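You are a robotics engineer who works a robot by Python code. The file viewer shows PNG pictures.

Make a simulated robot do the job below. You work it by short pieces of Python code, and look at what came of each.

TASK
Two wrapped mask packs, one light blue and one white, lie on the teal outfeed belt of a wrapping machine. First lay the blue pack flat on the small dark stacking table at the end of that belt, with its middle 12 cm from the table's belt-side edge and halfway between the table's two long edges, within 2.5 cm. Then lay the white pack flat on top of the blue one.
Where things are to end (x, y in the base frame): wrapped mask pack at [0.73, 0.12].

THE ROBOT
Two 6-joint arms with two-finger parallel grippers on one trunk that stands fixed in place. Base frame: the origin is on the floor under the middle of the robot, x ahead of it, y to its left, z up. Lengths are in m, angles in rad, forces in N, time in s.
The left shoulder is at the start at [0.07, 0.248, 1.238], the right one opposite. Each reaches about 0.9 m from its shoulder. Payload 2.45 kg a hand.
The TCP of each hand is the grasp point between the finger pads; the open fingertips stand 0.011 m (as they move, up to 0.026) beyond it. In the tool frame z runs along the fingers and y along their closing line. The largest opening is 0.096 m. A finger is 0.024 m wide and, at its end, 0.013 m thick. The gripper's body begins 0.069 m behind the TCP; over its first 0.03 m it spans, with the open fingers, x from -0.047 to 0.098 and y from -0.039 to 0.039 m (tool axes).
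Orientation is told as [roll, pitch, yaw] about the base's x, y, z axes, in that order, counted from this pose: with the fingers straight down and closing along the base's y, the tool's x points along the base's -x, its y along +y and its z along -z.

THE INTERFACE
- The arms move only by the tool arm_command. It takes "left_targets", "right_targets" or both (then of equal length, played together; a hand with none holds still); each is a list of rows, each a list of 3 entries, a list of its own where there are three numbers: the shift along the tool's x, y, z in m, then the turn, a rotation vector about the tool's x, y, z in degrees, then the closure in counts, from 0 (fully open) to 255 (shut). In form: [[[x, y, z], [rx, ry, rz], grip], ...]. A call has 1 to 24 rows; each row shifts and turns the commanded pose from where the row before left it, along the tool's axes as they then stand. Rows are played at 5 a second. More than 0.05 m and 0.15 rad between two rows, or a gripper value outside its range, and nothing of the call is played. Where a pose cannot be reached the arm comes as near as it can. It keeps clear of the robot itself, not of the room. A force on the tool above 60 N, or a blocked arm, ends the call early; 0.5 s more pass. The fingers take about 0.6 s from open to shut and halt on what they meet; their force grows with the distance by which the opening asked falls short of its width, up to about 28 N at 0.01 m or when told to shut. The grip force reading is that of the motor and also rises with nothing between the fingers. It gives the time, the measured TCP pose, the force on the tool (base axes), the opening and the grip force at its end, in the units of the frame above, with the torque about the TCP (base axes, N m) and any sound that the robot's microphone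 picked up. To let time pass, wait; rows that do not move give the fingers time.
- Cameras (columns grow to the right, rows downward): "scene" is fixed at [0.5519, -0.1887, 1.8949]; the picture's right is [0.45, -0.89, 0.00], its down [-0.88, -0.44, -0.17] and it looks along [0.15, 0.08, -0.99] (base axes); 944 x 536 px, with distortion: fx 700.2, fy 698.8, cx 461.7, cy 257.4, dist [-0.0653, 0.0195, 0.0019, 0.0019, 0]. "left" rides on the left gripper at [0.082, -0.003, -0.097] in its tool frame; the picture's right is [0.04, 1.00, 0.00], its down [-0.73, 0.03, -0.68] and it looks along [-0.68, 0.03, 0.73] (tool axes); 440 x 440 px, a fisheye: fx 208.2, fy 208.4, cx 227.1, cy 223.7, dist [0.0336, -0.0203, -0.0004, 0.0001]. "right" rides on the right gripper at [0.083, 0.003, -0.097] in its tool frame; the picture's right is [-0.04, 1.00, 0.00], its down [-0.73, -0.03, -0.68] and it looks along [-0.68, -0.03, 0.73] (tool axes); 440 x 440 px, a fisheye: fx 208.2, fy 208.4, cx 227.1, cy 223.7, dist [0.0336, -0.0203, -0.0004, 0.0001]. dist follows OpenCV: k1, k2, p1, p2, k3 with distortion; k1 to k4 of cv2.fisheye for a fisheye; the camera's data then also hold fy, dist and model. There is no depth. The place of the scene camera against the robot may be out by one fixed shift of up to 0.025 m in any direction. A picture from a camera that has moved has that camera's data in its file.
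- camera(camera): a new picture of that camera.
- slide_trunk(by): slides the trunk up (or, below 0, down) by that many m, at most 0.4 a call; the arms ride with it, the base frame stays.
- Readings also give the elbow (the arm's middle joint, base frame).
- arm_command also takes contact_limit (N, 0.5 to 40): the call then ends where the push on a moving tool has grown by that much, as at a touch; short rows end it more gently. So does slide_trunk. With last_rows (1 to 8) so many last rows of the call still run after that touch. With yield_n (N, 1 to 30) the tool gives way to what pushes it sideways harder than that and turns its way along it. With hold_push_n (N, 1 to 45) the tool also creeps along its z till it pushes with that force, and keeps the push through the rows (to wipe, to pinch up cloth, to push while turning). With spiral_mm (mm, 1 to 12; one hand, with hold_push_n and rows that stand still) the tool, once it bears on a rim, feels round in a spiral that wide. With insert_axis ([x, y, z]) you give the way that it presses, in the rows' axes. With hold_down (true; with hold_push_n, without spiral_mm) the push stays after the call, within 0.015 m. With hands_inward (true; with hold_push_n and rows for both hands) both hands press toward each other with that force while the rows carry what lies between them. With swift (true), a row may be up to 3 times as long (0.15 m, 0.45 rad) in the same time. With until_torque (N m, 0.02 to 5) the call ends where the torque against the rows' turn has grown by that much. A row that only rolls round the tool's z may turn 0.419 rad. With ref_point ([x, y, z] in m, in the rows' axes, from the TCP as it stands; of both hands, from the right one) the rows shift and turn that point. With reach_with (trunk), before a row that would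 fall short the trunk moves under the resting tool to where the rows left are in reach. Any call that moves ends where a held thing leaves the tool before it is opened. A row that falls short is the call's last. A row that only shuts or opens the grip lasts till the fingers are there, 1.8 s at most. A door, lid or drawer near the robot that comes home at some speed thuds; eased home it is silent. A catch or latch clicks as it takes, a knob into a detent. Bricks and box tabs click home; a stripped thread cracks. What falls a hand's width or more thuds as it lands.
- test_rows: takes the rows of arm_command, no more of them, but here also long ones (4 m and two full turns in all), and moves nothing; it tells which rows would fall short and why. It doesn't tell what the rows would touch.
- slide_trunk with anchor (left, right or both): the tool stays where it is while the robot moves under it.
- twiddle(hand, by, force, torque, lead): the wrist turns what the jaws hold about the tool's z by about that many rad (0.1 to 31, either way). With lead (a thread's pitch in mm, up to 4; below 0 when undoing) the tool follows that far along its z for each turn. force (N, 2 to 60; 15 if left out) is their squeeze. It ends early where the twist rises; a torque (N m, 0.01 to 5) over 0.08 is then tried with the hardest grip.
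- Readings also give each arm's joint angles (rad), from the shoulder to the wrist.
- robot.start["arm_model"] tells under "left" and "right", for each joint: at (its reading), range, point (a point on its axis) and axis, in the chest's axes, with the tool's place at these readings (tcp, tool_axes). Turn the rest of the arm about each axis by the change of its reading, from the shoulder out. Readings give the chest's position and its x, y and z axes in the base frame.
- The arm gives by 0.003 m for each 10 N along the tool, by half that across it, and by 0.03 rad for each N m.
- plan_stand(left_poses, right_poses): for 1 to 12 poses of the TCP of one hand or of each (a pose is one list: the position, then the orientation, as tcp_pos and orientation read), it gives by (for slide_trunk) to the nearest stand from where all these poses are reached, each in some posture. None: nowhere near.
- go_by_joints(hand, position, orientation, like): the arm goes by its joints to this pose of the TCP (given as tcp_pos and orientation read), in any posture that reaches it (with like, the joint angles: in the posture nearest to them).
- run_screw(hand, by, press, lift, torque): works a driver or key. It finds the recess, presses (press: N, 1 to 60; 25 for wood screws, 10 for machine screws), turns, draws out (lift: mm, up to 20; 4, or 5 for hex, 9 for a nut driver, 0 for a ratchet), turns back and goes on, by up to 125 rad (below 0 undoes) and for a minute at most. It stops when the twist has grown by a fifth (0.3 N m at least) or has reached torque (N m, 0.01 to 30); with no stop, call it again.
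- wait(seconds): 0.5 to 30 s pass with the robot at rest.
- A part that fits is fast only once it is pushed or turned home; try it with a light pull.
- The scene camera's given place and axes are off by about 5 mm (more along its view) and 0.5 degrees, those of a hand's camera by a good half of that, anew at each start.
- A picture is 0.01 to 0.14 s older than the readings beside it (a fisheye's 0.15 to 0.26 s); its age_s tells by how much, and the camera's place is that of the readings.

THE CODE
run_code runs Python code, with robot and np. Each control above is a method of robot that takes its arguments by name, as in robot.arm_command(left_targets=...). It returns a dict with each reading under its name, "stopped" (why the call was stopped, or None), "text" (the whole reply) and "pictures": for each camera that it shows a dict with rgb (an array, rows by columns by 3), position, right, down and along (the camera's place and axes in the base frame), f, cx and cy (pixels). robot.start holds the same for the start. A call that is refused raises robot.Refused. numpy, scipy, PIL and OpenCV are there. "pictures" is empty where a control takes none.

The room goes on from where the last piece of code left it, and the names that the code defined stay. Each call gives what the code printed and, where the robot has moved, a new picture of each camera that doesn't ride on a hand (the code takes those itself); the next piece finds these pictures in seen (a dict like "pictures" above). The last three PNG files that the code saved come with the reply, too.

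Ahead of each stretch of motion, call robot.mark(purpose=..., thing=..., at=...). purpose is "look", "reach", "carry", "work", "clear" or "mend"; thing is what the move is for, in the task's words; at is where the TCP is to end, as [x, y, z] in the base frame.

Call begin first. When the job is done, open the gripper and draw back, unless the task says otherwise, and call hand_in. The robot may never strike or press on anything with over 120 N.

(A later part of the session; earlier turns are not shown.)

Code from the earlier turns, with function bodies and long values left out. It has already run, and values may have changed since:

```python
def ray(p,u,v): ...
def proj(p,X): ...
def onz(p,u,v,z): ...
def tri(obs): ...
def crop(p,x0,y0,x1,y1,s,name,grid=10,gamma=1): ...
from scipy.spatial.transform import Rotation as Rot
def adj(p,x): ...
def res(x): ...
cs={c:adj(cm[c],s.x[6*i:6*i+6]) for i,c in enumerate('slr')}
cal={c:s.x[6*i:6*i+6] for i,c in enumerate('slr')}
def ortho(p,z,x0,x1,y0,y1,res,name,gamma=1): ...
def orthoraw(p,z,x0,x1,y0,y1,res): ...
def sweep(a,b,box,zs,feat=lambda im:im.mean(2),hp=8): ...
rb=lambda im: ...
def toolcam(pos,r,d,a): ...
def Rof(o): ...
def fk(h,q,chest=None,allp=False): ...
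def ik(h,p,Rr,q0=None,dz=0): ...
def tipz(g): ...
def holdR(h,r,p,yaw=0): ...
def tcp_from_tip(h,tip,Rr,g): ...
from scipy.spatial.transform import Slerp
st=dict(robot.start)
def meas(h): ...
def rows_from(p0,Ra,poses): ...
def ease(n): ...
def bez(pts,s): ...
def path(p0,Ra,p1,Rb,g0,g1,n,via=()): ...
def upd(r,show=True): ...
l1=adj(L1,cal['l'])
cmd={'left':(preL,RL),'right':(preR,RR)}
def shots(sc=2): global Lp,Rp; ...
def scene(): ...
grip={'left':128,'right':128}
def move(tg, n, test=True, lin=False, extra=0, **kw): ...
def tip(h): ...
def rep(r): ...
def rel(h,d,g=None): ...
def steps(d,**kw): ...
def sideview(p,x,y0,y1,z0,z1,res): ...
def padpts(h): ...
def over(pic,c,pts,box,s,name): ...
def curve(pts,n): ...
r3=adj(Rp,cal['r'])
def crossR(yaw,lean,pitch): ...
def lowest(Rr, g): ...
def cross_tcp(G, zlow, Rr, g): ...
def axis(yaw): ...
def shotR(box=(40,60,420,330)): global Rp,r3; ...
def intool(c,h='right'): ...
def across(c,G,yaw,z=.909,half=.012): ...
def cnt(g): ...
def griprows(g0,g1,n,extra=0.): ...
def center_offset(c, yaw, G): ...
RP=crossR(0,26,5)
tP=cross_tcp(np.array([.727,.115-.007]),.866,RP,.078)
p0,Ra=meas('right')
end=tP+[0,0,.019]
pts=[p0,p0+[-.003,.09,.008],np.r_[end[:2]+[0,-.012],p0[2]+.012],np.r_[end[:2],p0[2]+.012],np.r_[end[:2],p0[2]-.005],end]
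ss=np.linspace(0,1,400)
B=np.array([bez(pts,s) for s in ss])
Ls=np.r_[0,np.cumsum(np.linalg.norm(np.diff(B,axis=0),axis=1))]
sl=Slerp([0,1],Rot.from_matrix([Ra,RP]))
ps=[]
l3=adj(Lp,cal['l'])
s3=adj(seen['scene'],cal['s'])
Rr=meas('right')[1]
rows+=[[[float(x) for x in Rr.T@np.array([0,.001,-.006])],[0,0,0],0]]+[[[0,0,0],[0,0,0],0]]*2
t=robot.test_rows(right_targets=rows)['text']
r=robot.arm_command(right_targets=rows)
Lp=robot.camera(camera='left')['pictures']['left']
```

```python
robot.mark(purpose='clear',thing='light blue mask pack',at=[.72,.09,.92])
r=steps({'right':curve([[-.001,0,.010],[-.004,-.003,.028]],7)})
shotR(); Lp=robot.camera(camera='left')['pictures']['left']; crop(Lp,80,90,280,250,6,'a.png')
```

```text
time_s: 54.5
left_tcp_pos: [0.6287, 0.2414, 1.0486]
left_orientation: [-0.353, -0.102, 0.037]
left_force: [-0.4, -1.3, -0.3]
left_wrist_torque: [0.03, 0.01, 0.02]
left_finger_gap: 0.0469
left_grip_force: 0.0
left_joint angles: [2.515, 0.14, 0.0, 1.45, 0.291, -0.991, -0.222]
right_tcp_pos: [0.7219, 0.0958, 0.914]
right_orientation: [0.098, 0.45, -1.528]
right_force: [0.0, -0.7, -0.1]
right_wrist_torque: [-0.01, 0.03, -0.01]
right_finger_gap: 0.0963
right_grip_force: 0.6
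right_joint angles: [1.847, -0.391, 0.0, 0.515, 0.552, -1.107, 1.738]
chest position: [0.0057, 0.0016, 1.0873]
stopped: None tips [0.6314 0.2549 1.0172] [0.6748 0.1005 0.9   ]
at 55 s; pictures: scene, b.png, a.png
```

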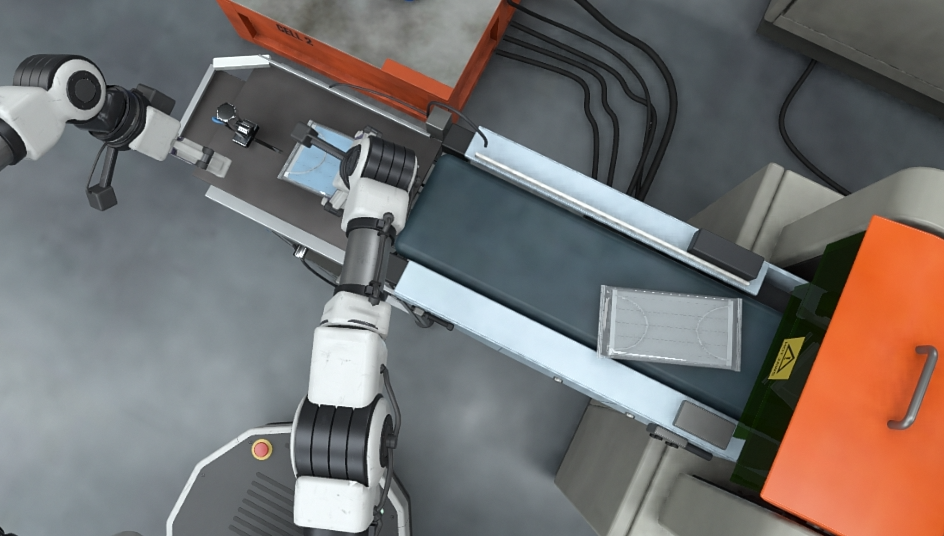

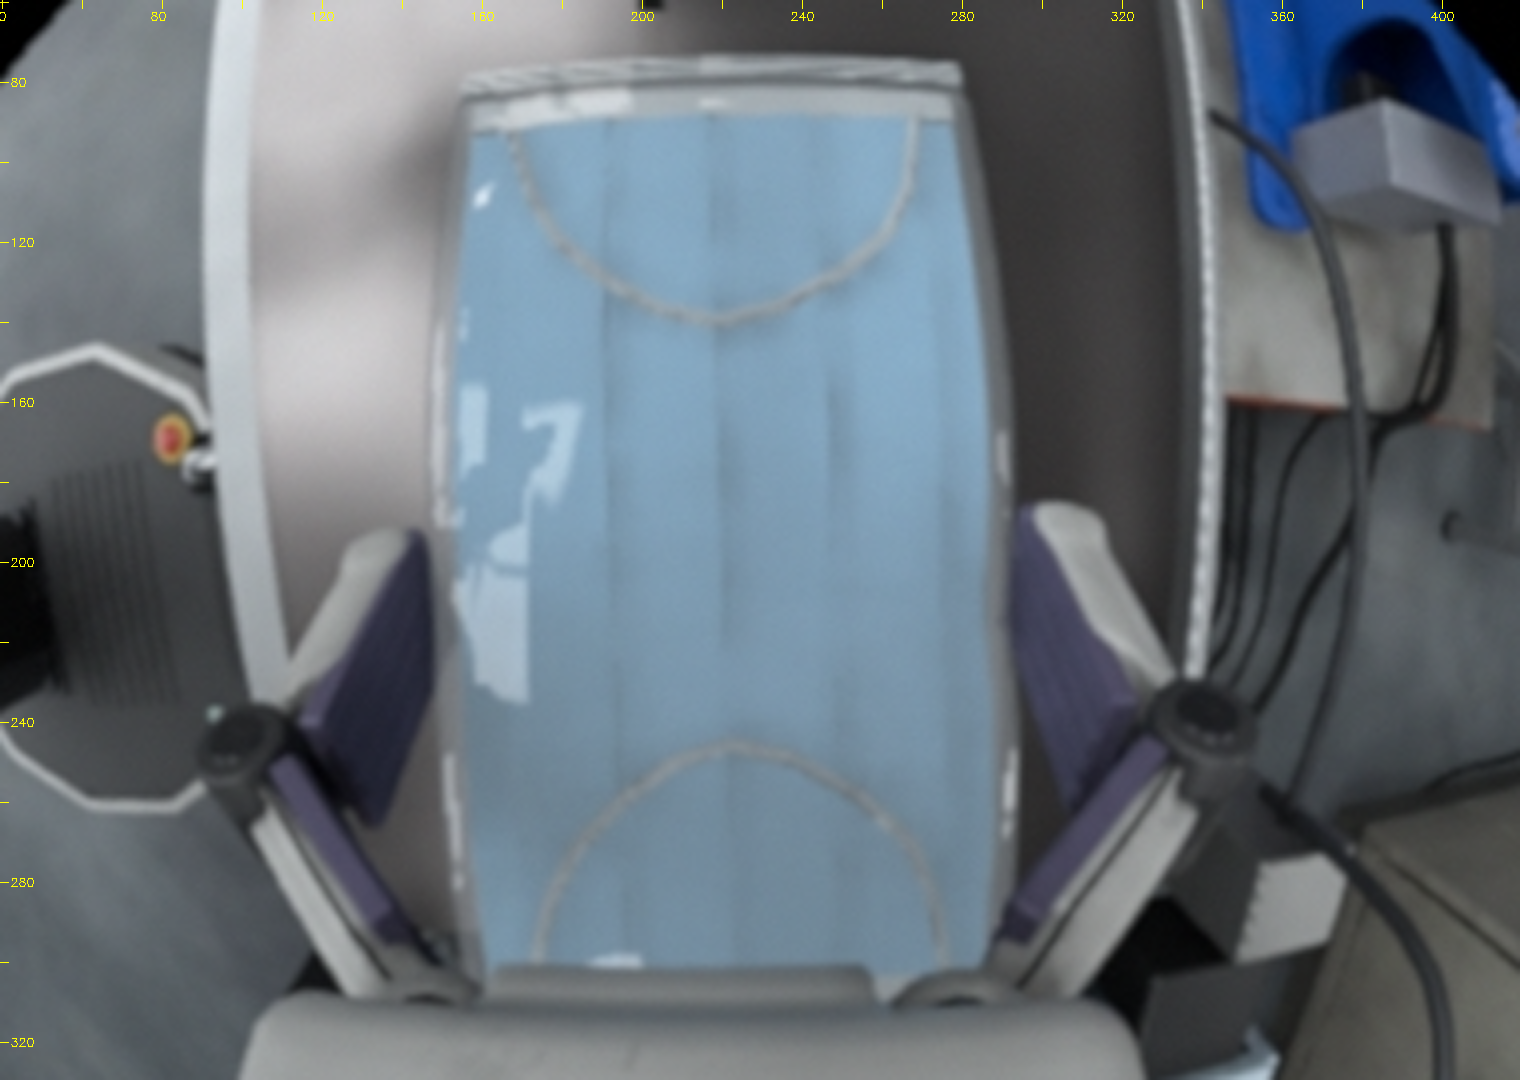

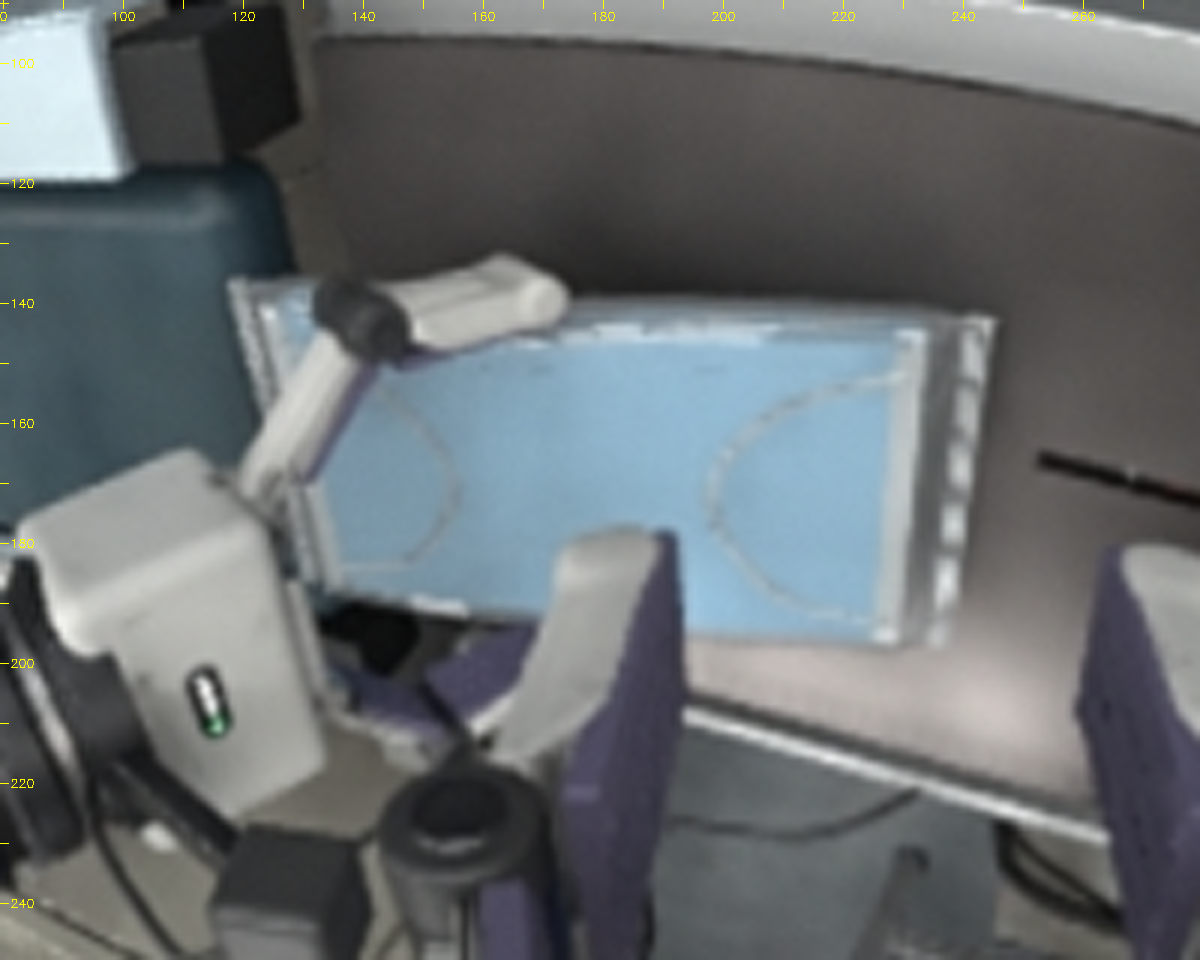

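```python
l3=adj(Lp,cal['l'])
print([onz(l3,u,v,.868) for u,v in[(135,127),(249,143.7),(241.5,199)]],[onz(cs['s'],u,v,.868) for u,v in[(272.5,176),(304,117)]])
def handpts(p,Rr,g):
    P_=[]
    def box(x0,x1,y0,y1,z0,z1,s=.008):
        X=np.meshgrid(*[np.linspace(a,b,max(2,int((b-a)/s)+1)) for a,b in((x0,x1),(y0,y1),(z0,z1))]); P_.append(np.c_[X[0].ravel(),X[1].ravel(),X[2].ravel()])
    box(-.014,.014,g/2,g/2+.018,-.07,tipz(g)); box(-.014,.014,-g/2-.018,-g/2,-.07,tipz(g))
    box(-.047,.04,-.039,.039,-.15,-.069); box(.04,.105,-.02,.02,-.15,-.075); box(-.055,.055,-.06,.06,-.26,-.15,.015)
    return np.vstack(P_)@Rr.T+p
from scipy.spatial import cKDTree
RP2=crossR(0,27.5,4); tR=np.array([.728,.103,.882])
knob=np.array([[.711,.277,z] for z in np.arange(.86,.966,.01)])
for r_,p_,x,y in[(20,30,.715,.155),(25,30,.715,.15),(25,35,.715,.15),(20,35,.715,.16),(28,30,.715,.15)]:
    RH=holdR('left',r_,p_); tH=np.array([x,y,.876])-RH@np.array([.012,.005,.0246])
    A=handpts(tH,RH,.004); out=[]
    for d in([0,0,0],[0,-.01,.035]): out.append(cKDTree(handpts(tR+d,RP2,.096)).query(A)[0].min())
    print(r_,p_,tH,np.array(out),'knob',cKDTree(knob).query(A)[0].min()-.015,'low cam',A[A[:,0]<.66][:,2].min(),ik('left',tH,RH,st['left_joint angles'],-.15))
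```

```text
[array([0.6753, 0.0026, 0.868 ]), array([0.6738, 0.2095, 0.868 ]), array([0.781 , 0.2082, 0.868 ])] [array([0.67  , 0.2051, 0.868 ]), array([0.7758, 0.2074, 0.868 ])]
20 30 [0.7131 0.1596 0.9034] [0.0017 0.0122] knob 0.03706164119788115 low cam 0.9082282400459678 (array([ 2.2234, -0.0635,  0.    ,  1.5272,  1.1947, -0.3303, -0.9289]), np.float64(1.3525340325702777e-11))
25 30 [0.7131 0.157  0.9029] [0.0025 0.0202] knob 0.030799233575327885 low cam 0.9056920164719363 (array([ 2.2111, -0.0354,  0.    ,  1.5283,  1.3201, -0.3898, -1.0334]), np.float64(3.6156128558396247e-12))
25 35 [0.7107 0.1569 0.9026] [0.0026 0.0221] knob 0.03221316116862068 low cam 0.8952593306364088 (array([ 2.2256, -0.0482,  0.    ,  1.6061,  1.7222, -0.3571, -1.4192]), np.float64(5.539486250912169e-09))
20 35 [0.7107 0.1645 0.9031] [0.0027 0.0197] knob 0.032628497067662715 low cam 0.8974112548728873 (array([ 2.2379, -0.0634,  0.    ,  1.6065,  1.6647, -0.2863, -1.3966]), np.float64(1.2525472660432085e-08))
28 30 [0.7131 0.1584 0.9025] [0.0027 0.0273] knob 0.023951612433842924 low cam 0.9040605060346361 (array([ 2.2024, -0.0121,  0.    ,  1.5282,  1.3727, -0.4281, -1.0804]), np.float64(1.0954853198719792e-12))
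at 55 s; pictures: none, as the robot has not moved
```

```python
for lam in(32,38):
  RP2=crossR(0,lam,4); tR=cross_tcp(np.array([.729,.116]),.862,RP2,.096); print(lam,tR,ik('right',tR-[.004,0,0],RP2,st['right_joint angles'],-.15))
  tr=cKDTree(handpts(tR,RP2,.096))
  for r_,p_,x,y in[(22,25,.72,.17),(22,30,.715,.175),(26,30,.715,.17),(26,35,.71,.17),(30,40,.71,.17)]:
    RH=holdR('left',r_,p_); tH=np.array([x,y,.876])-RH@np.array([.012,.005,.0246])
    A=handpts(tH,RH,.004)
    print('  ',r_,p_,tH,round(tr.query(A)[0].min(),3),'knob',round(cKDTree(knob).query(A)[0].min()-.015,3),'low cam',A[A[:,0]<.66][:,2].min().round(3),ik('left',tH,RH,st['left_joint angles'],-.15)[0])
print(cross_tcp(np.array([.727,.108]),.867,RP,.096))
```

```text
32 [0.7283 0.1101 0.8814] (array([ 1.6104, -0.3716,  0.    ,  0.1817,  0.5475, -1.1959,  1.779 ]), np.float64(0.00013651386109888992))
   22 25 [0.7205 0.1756 0.9032] 0.012 knob 0.019 low cam 0.918 [ 2.1861 -0.0038  0.      1.4172  0.8833 -0.4555 -0.6567]
   22 30 [0.7131 0.1806 0.9032] 0.017 knob 0.014 low cam 0.907 [ 2.2191  0.0003  0.      1.53    1.204  -0.3549 -0.9827]
   26 30 [0.7131 0.1775 0.9027] 0.02 knob 0.01 low cam 0.905 [ 2.2084  0.0201  0.      1.5287  1.293  -0.4043 -1.0523]
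   26 35 [0.7057 0.1774 0.9025] 0.02 knob 0.013 low cam 0.895 [ 2.2316  0.0105  0.      1.6295  1.7149 -0.3713 -1.4635]
   30 40 [0.7034 0.1789 0.9015] 0.028 knob 0.013 low cam 0.883 [ 2.2253  0.0288  0.      1.6956  2.0665 -0.4541 -1.788 ]
38 [0.7283 0.1083 0.8818] (array([ 1.7096, -0.3498,  0.    ,  0.4277,  0.7436, -1.0798,  1.6015]), np.float64(2.3480307321617505e-11))
   22 25 [0.7205 0.1756 0.9032] 0.027 knob 0.019 low cam 0.918 [ 2.1861 -0.0038  0.      1.4172  0.8833 -0.4555 -0.6567]
   22 30 [0.7131 0.1806 0.9032] 0.032 knob 0.014 low cam 0.907 [ 2.2191  0.0003  0.      1.53    1.204  -0.3549 -0.9827]
   26 30 [0.7131 0.1775 0.9027] 0.035 knob 0.01 low cam 0.905 [ 2.2084  0.0201  0.      1.5287  1.293  -0.4043 -1.0523]
   26 35 [0.7057 0.1774 0.9025] 0.035 knob 0.013 low cam 0.895 [ 2.2316  0.0105  0.      1.6295  1.7149 -0.3713 -1.4635]
   30 40 [0.7034 0.1789 0.9015] 0.037 knob 0.013 low cam 0.883 [ 2.2253  0.0288  0.      1.6956  2.0665 -0.4541 -1.788 ]
[0.7261 0.1032 0.8868]
at 55 s; pictures: none, as the robot has not moved
```

```python
RP2=crossR(0,37,4.5); tR=cross_tcp(np.array([.729,.117]),.864,RP2,.096)
RH=holdR('left',19,25); tH=np.array([.72,.170,.876])-RH@np.array([.012,.005,.0246]); preH=tH+[0,0,.006]
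cmd['left']=meas('left'); cmd['right']=meas('right')
pl_=path(*cmd['left'],preH,RH,grip['left'],245,12,via=[[.65,.18,1.0],preH+[-.02,0,.04]])
pl_=[(p,R_,min(245,128+(i+1)*20)) for i,(p,R_,g_) in enumerate(pl_)]
pr_=path(*cmd['right'],tR,RP2,0,0,8,via=[tR+[0,0,.012]]); pr_+=[pr_[-1]]*4
ok=True
for a_,b_ in zip(pl_,pr_):
    A=handpts(a_[0],a_[1],.096*(1-a_[2]/255)); d1=cKDTree(handpts(b_[0],b_[1],.096)).query(A)[0].min(); d2=cKDTree(knob).query(A)[0].min()-.015; print(round(d1,3),round(d2,3),end=' | '); ok&=d1>.012 and d2>.015
a=dict(left_targets=rows_from(*cmd['left'],pl_),right_targets=rows_from(*cmd['right'],pr_))
t=robot.test_rows(**a)['text']; print(t)
if ok and 'every row is in reach' in t:
    robot.mark(purpose='mend',thing='light blue mask pack',at=[float(x) for x in tH])
    r=robot.arm_command(**a); upd(r,False); rep(r); cmd['left']=(meas('left')[0],RH); cmd['right']=(meas('right')[0],RP2); grip['left']=245
    shotR((40,20,420,330)); Lp=robot.camera(camera='left')['pictures']['left']; crop(Lp,40,60,400,330,4,'a.png',grid=20)
```

```text
0.06 0.067 | 0.053 0.063 | 0.043 0.059 | 0.035 0.058 | 0.029 0.06 | 0.026 0.062 | 0.026 0.053 | 0.023 0.042 | 0.013 0.034 | 0.015 0.03 | 0.016 0.028 | 0.017 0.027 | every row is in reach
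time_s: 57.5
left_tcp_pos: [0.7221, 0.173, 0.9112]
left_orientation: [-0.362, -0.41, 0.152]
left_force: [-0.3, -0.2, 0.0]
left_wrist_torque: [-0.01, -0.01, -0.01]
left_finger_gap: 0.0029
left_grip_force: 0.2
left_joint angles: [2.224, -0.033, 0.0, 1.436, 0.791, -0.435, -0.562]
right_tcp_pos: [0.729, 0.1082, 0.882]
right_orientation: [0.097, 0.644, -1.511]
right_force: [-0.2, 0.0, -0.4]
right_wrist_torque: [0.0, -0.02, -0.02]
right_finger_gap: 0.0963
right_grip_force: 0.6
right_joint angles: [1.747, -0.356, 0.0, 0.483, 0.745, -1.056, 1.588]
chest position: [0.0065, 0.0019, 1.0872]
stopped: None tips [0.7326 0.167  0.8893] [0.6817 0.1147 0.8696]
at 57 s; pictures: scene, b.png, a.png
```

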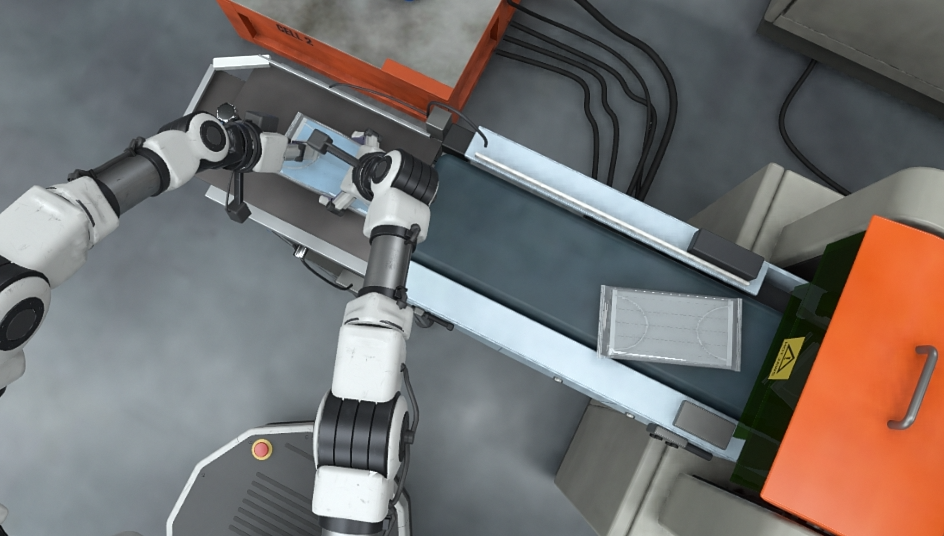

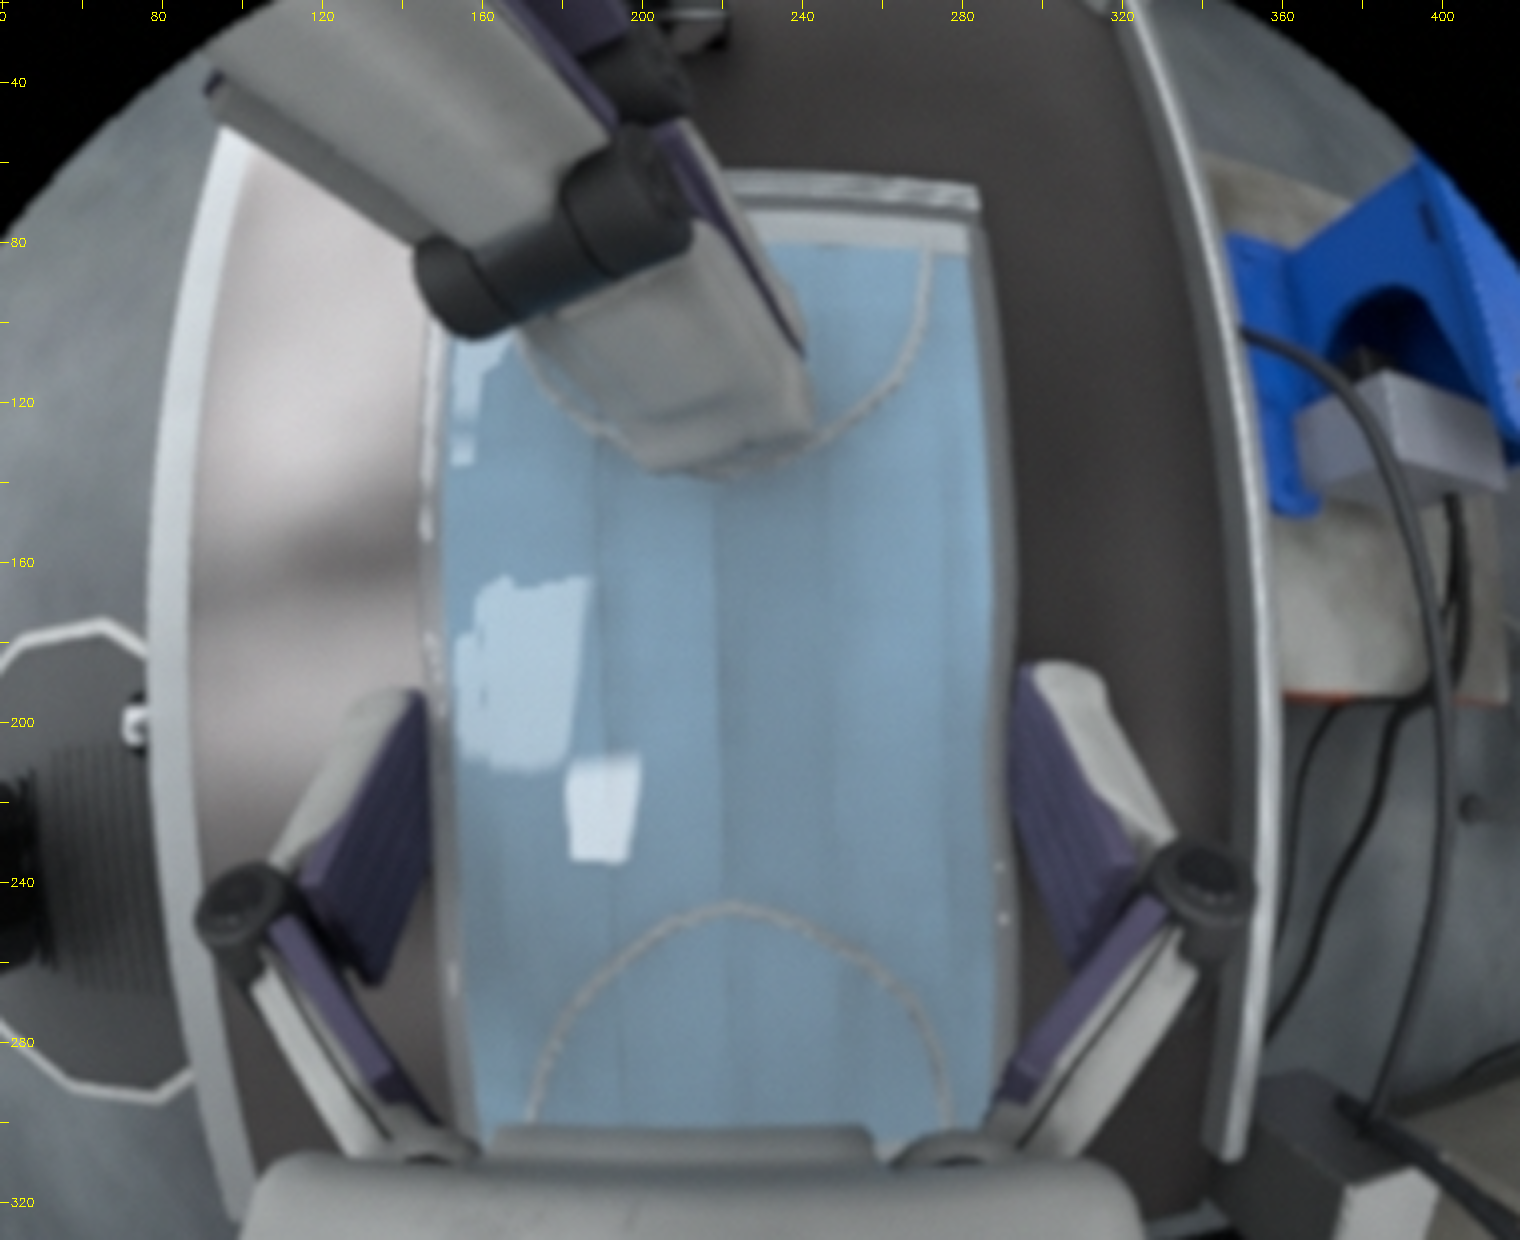

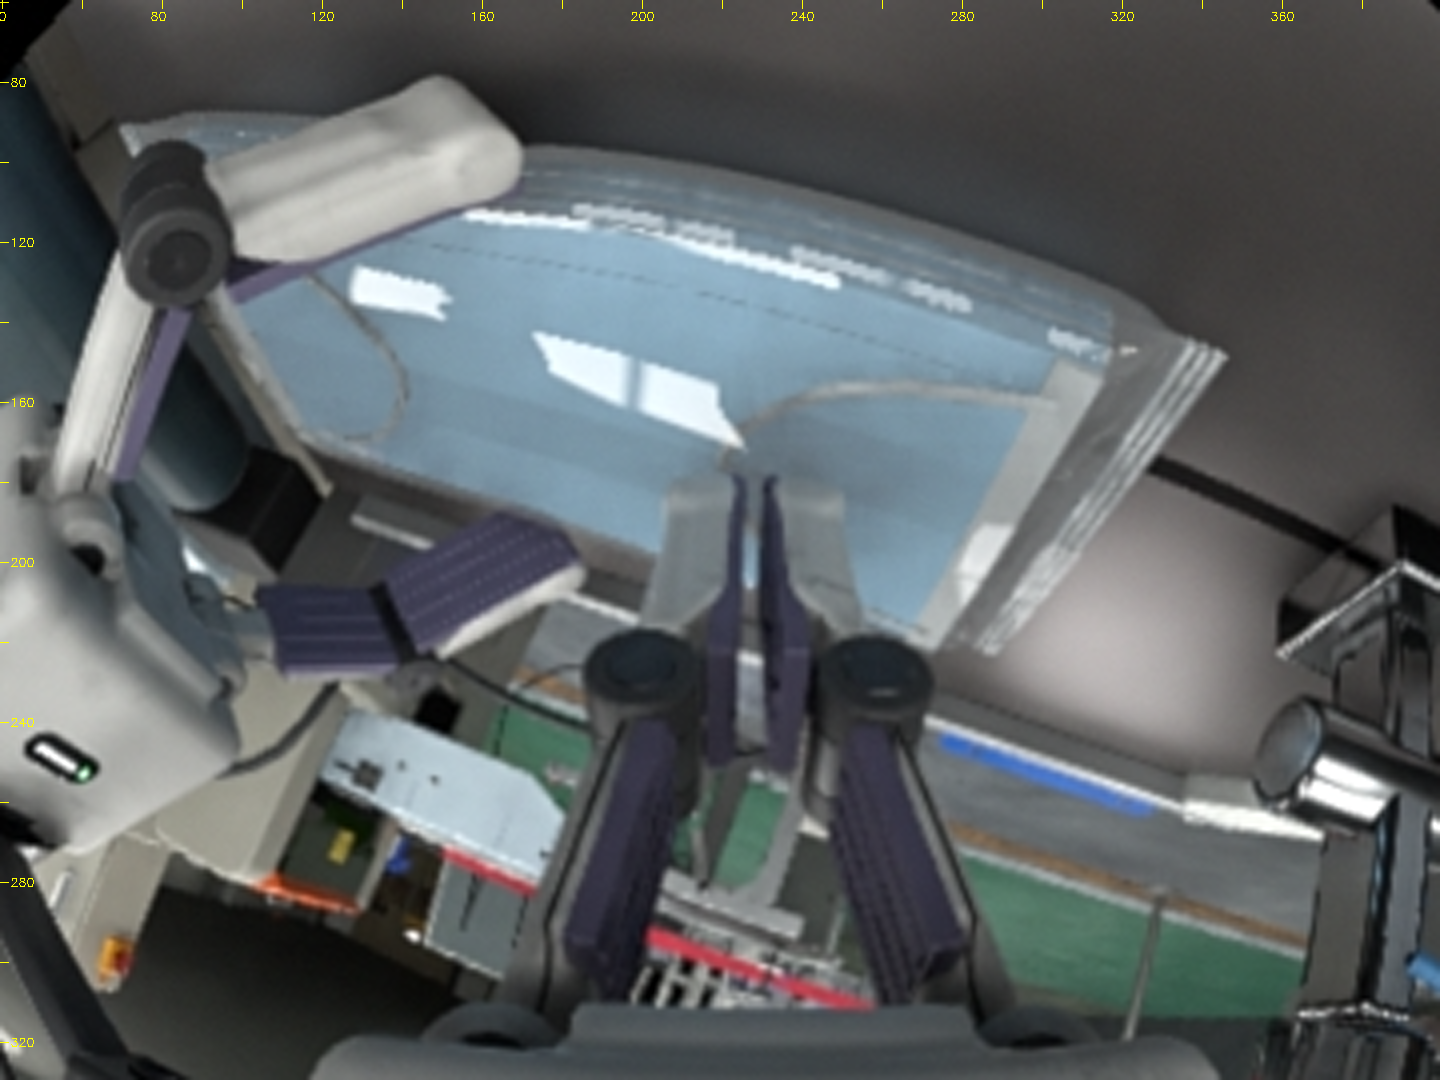

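```python
l3=adj(Lp,cal['l'])
print(tri([(l3,288.5,223),(r3,284,66),(cs['s'],298,111.5)]),[onz(l3,u,v,.868) for u,v in[(346.5,148.5),(69,91)]],tri([(l3,141.5,157),(r3,222,246)]))
r=steps({'left':[[0,0,-.002]]*9+[[0,0,0]]*2},contact_limit=2)
shotR((40,20,420,330)); Lp=robot.camera(camera='left')['pictures']['left']; crop(Lp,40,60,400,330,4,'a.png',grid=20)
```

```text
(array([0.7772, 0.2214, 0.8713]), [0.0007007385319104103, 0.002253004938910199, 0.002841889547326979]) [array([0.6769, 0.2247, 0.868 ]), array([0.6757, 0.0169, 0.868 ])] (array([0.7245, 0.0913, 0.8842]), [0.002245746108467107, 0.0022457461084671405])
time_s: 59.2
left_tcp_pos: [0.7218, 0.1737, 0.904]
left_orientation: [-0.362, -0.41, 0.152]
left_force: [0.4, -1.2, 1.4]
left_wrist_torque: [0.02, 0.0, 0.04]
left_finger_gap: 0.0025
left_grip_force: 0.0
left_joint angles: [2.208, -0.031, 0.0, 1.438, 0.815, -0.422, -0.59]
right_tcp_pos: [0.7288, 0.1081, 0.882]
right_orientation: [0.097, 0.644, -1.511]
right_force: [0.3, 0.6, 0.1]
right_wrist_torque: [0.01, 0.02, -0.03]
right_finger_gap: 0.0963
right_grip_force: 0.1
right_joint angles: [1.745, -0.356, 0.0, 0.482, 0.745, -1.056, 1.588]
chest position: [0.0062, 0.0019, 1.0872]
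stopped in row 6 (left hand): the force on the tool changed by as much as was asked; the commanded pose now lies on the row's line, as far along as the tool got
stopped: stopped in row 6 (left hand): the force on the tool changed by as much as was asked; the commanded pose now lies on the row's line, as far along as the tool got tips [0.7323 0.1676 0.8822] [0.6815 0.1146 0.8696]
at 59 s; pictures: scene, b.png, a.png
```

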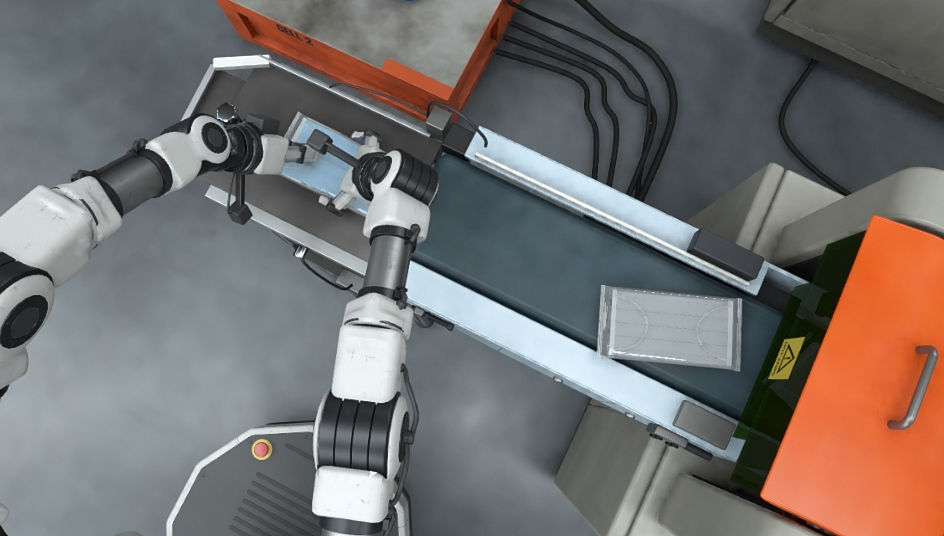

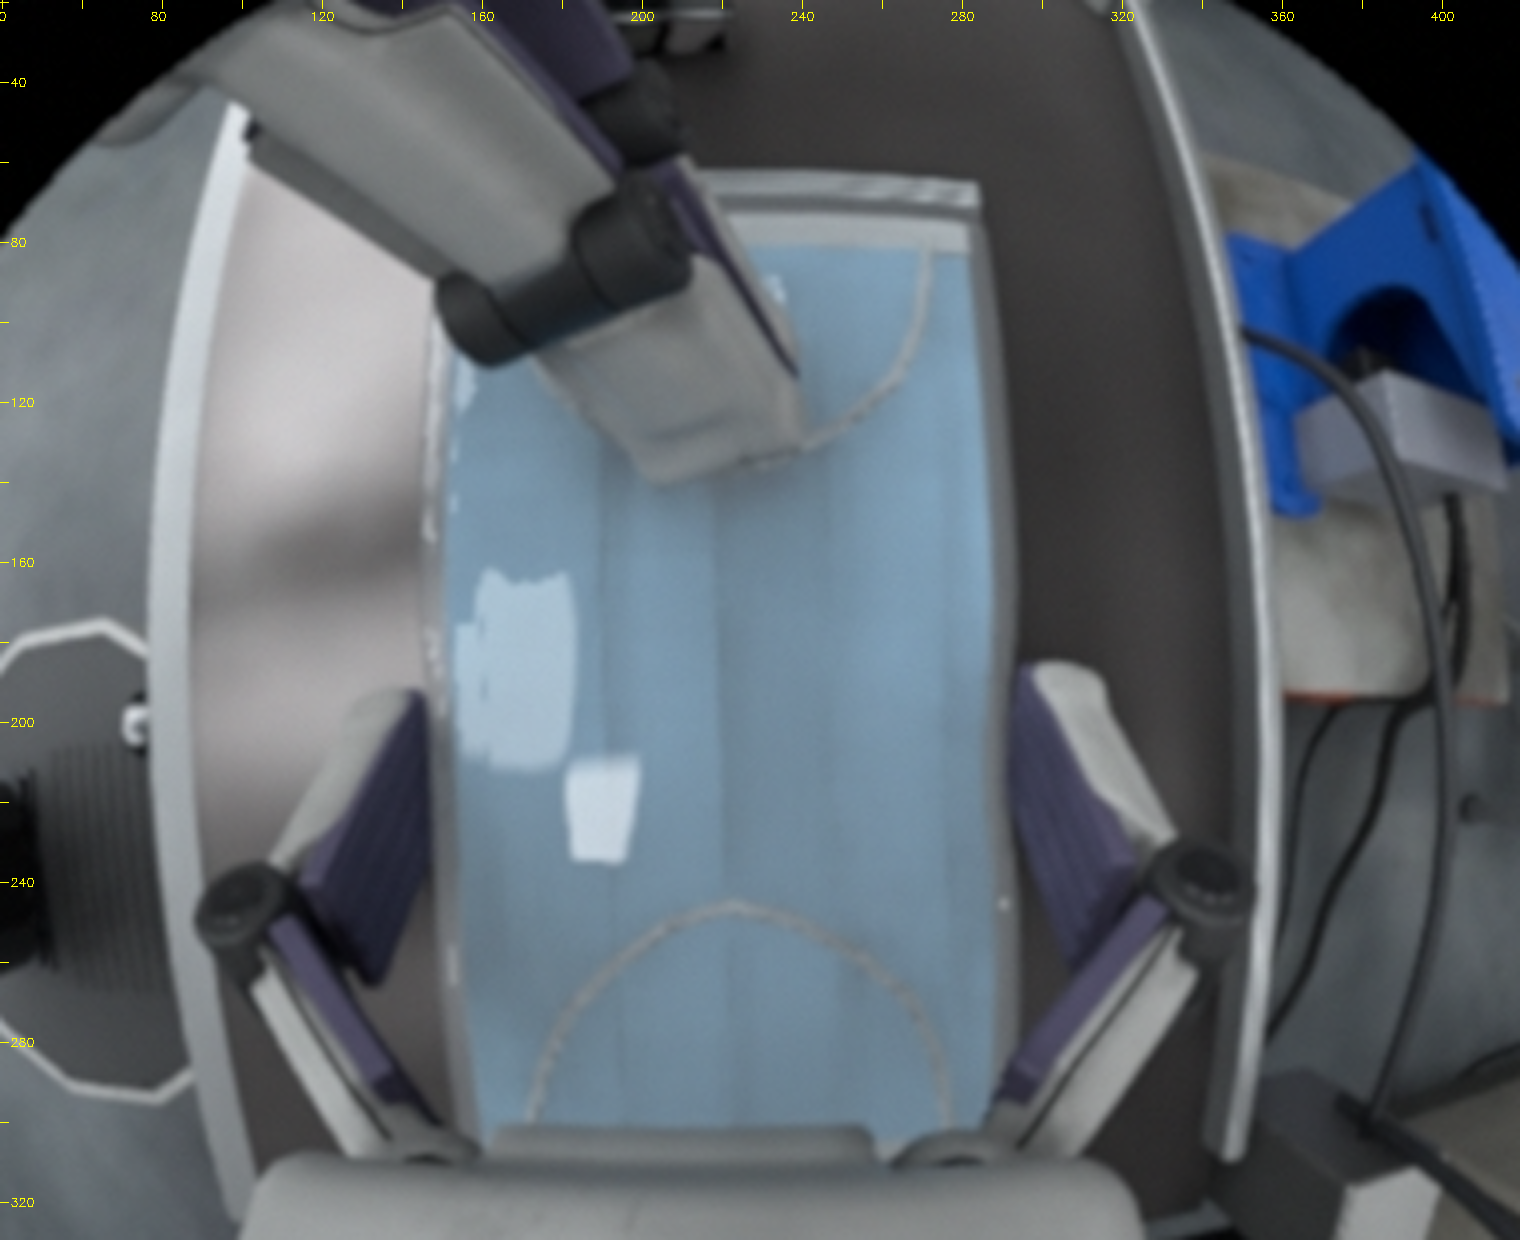

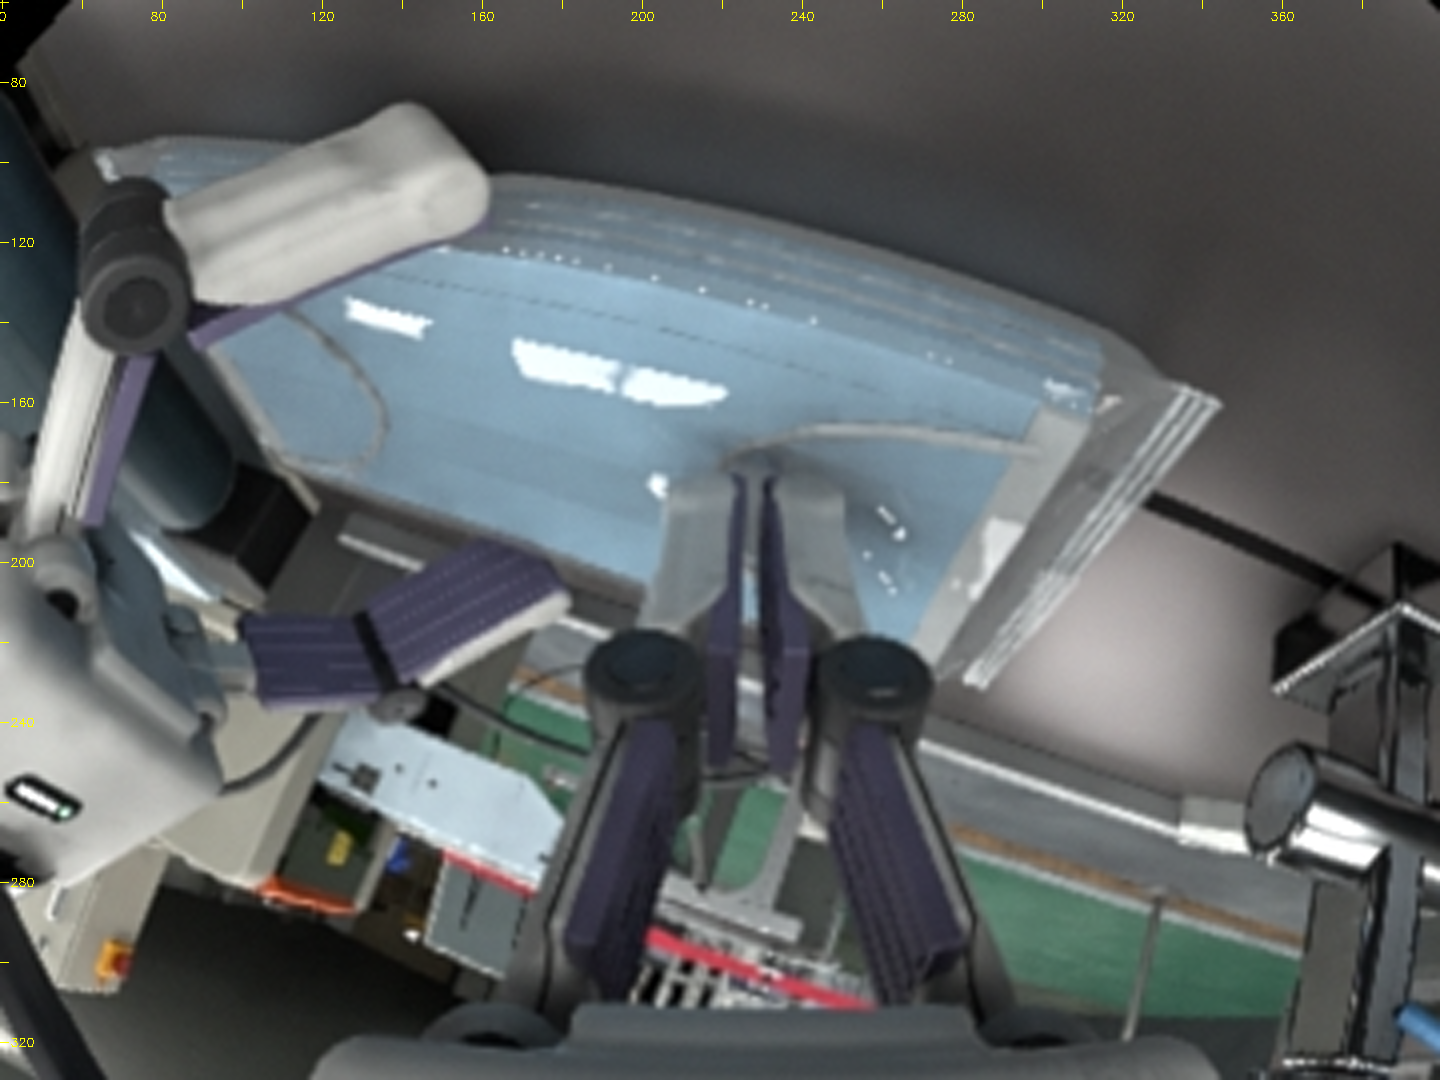

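```python
holdpose=(meas('left')[0].copy(),RH); placepose=(meas('right')[0].copy(),RP2)
robot.mark(purpose='clear',thing='light blue mask pack',at=[.728,.092,.93])
r=steps({'left':[[0,0,-.0015]]+[[0,0,0]]*7,'right':curve([[0,-.002,.02],[-.001,-.016,.048]],8)})
shotR((40,20,420,330)); Lp=robot.camera(camera='left')['pictures']['left']; crop(Lp,40,60,400,330,4,'a.png',grid=20)
```

```text
time_s: 61.6
left_tcp_pos: [0.7205, 0.174, 0.902]
left_orientation: [-0.362, -0.41, 0.152]
left_force: [-0.6, -0.5, 2.6]
left_wrist_torque: [0.02, 0.03, -0.02]
left_finger_gap: 0.0025
left_grip_force: 0.0
left_joint angles: [2.206, -0.031, 0.0, 1.436, 0.817, -0.422, -0.592]
right_tcp_pos: [0.7249, 0.0927, 0.9305]
right_orientation: [0.097, 0.644, -1.511]
right_force: [0.9, 0.4, 0.8]
right_wrist_torque: [-0.03, 0.03, 0.0]
right_finger_gap: 0.0963
right_grip_force: 0.0
right_joint angles: [1.892, -0.34, 0.0, 0.634, 0.799, -1.073, 1.545]
chest position: [0.0061, 0.0018, 1.0872]
stopped: None tips [0.731  0.1679 0.8802] [0.6776 0.0992 0.9181]
at 62 s; pictures: scene, b.png, a.png
```

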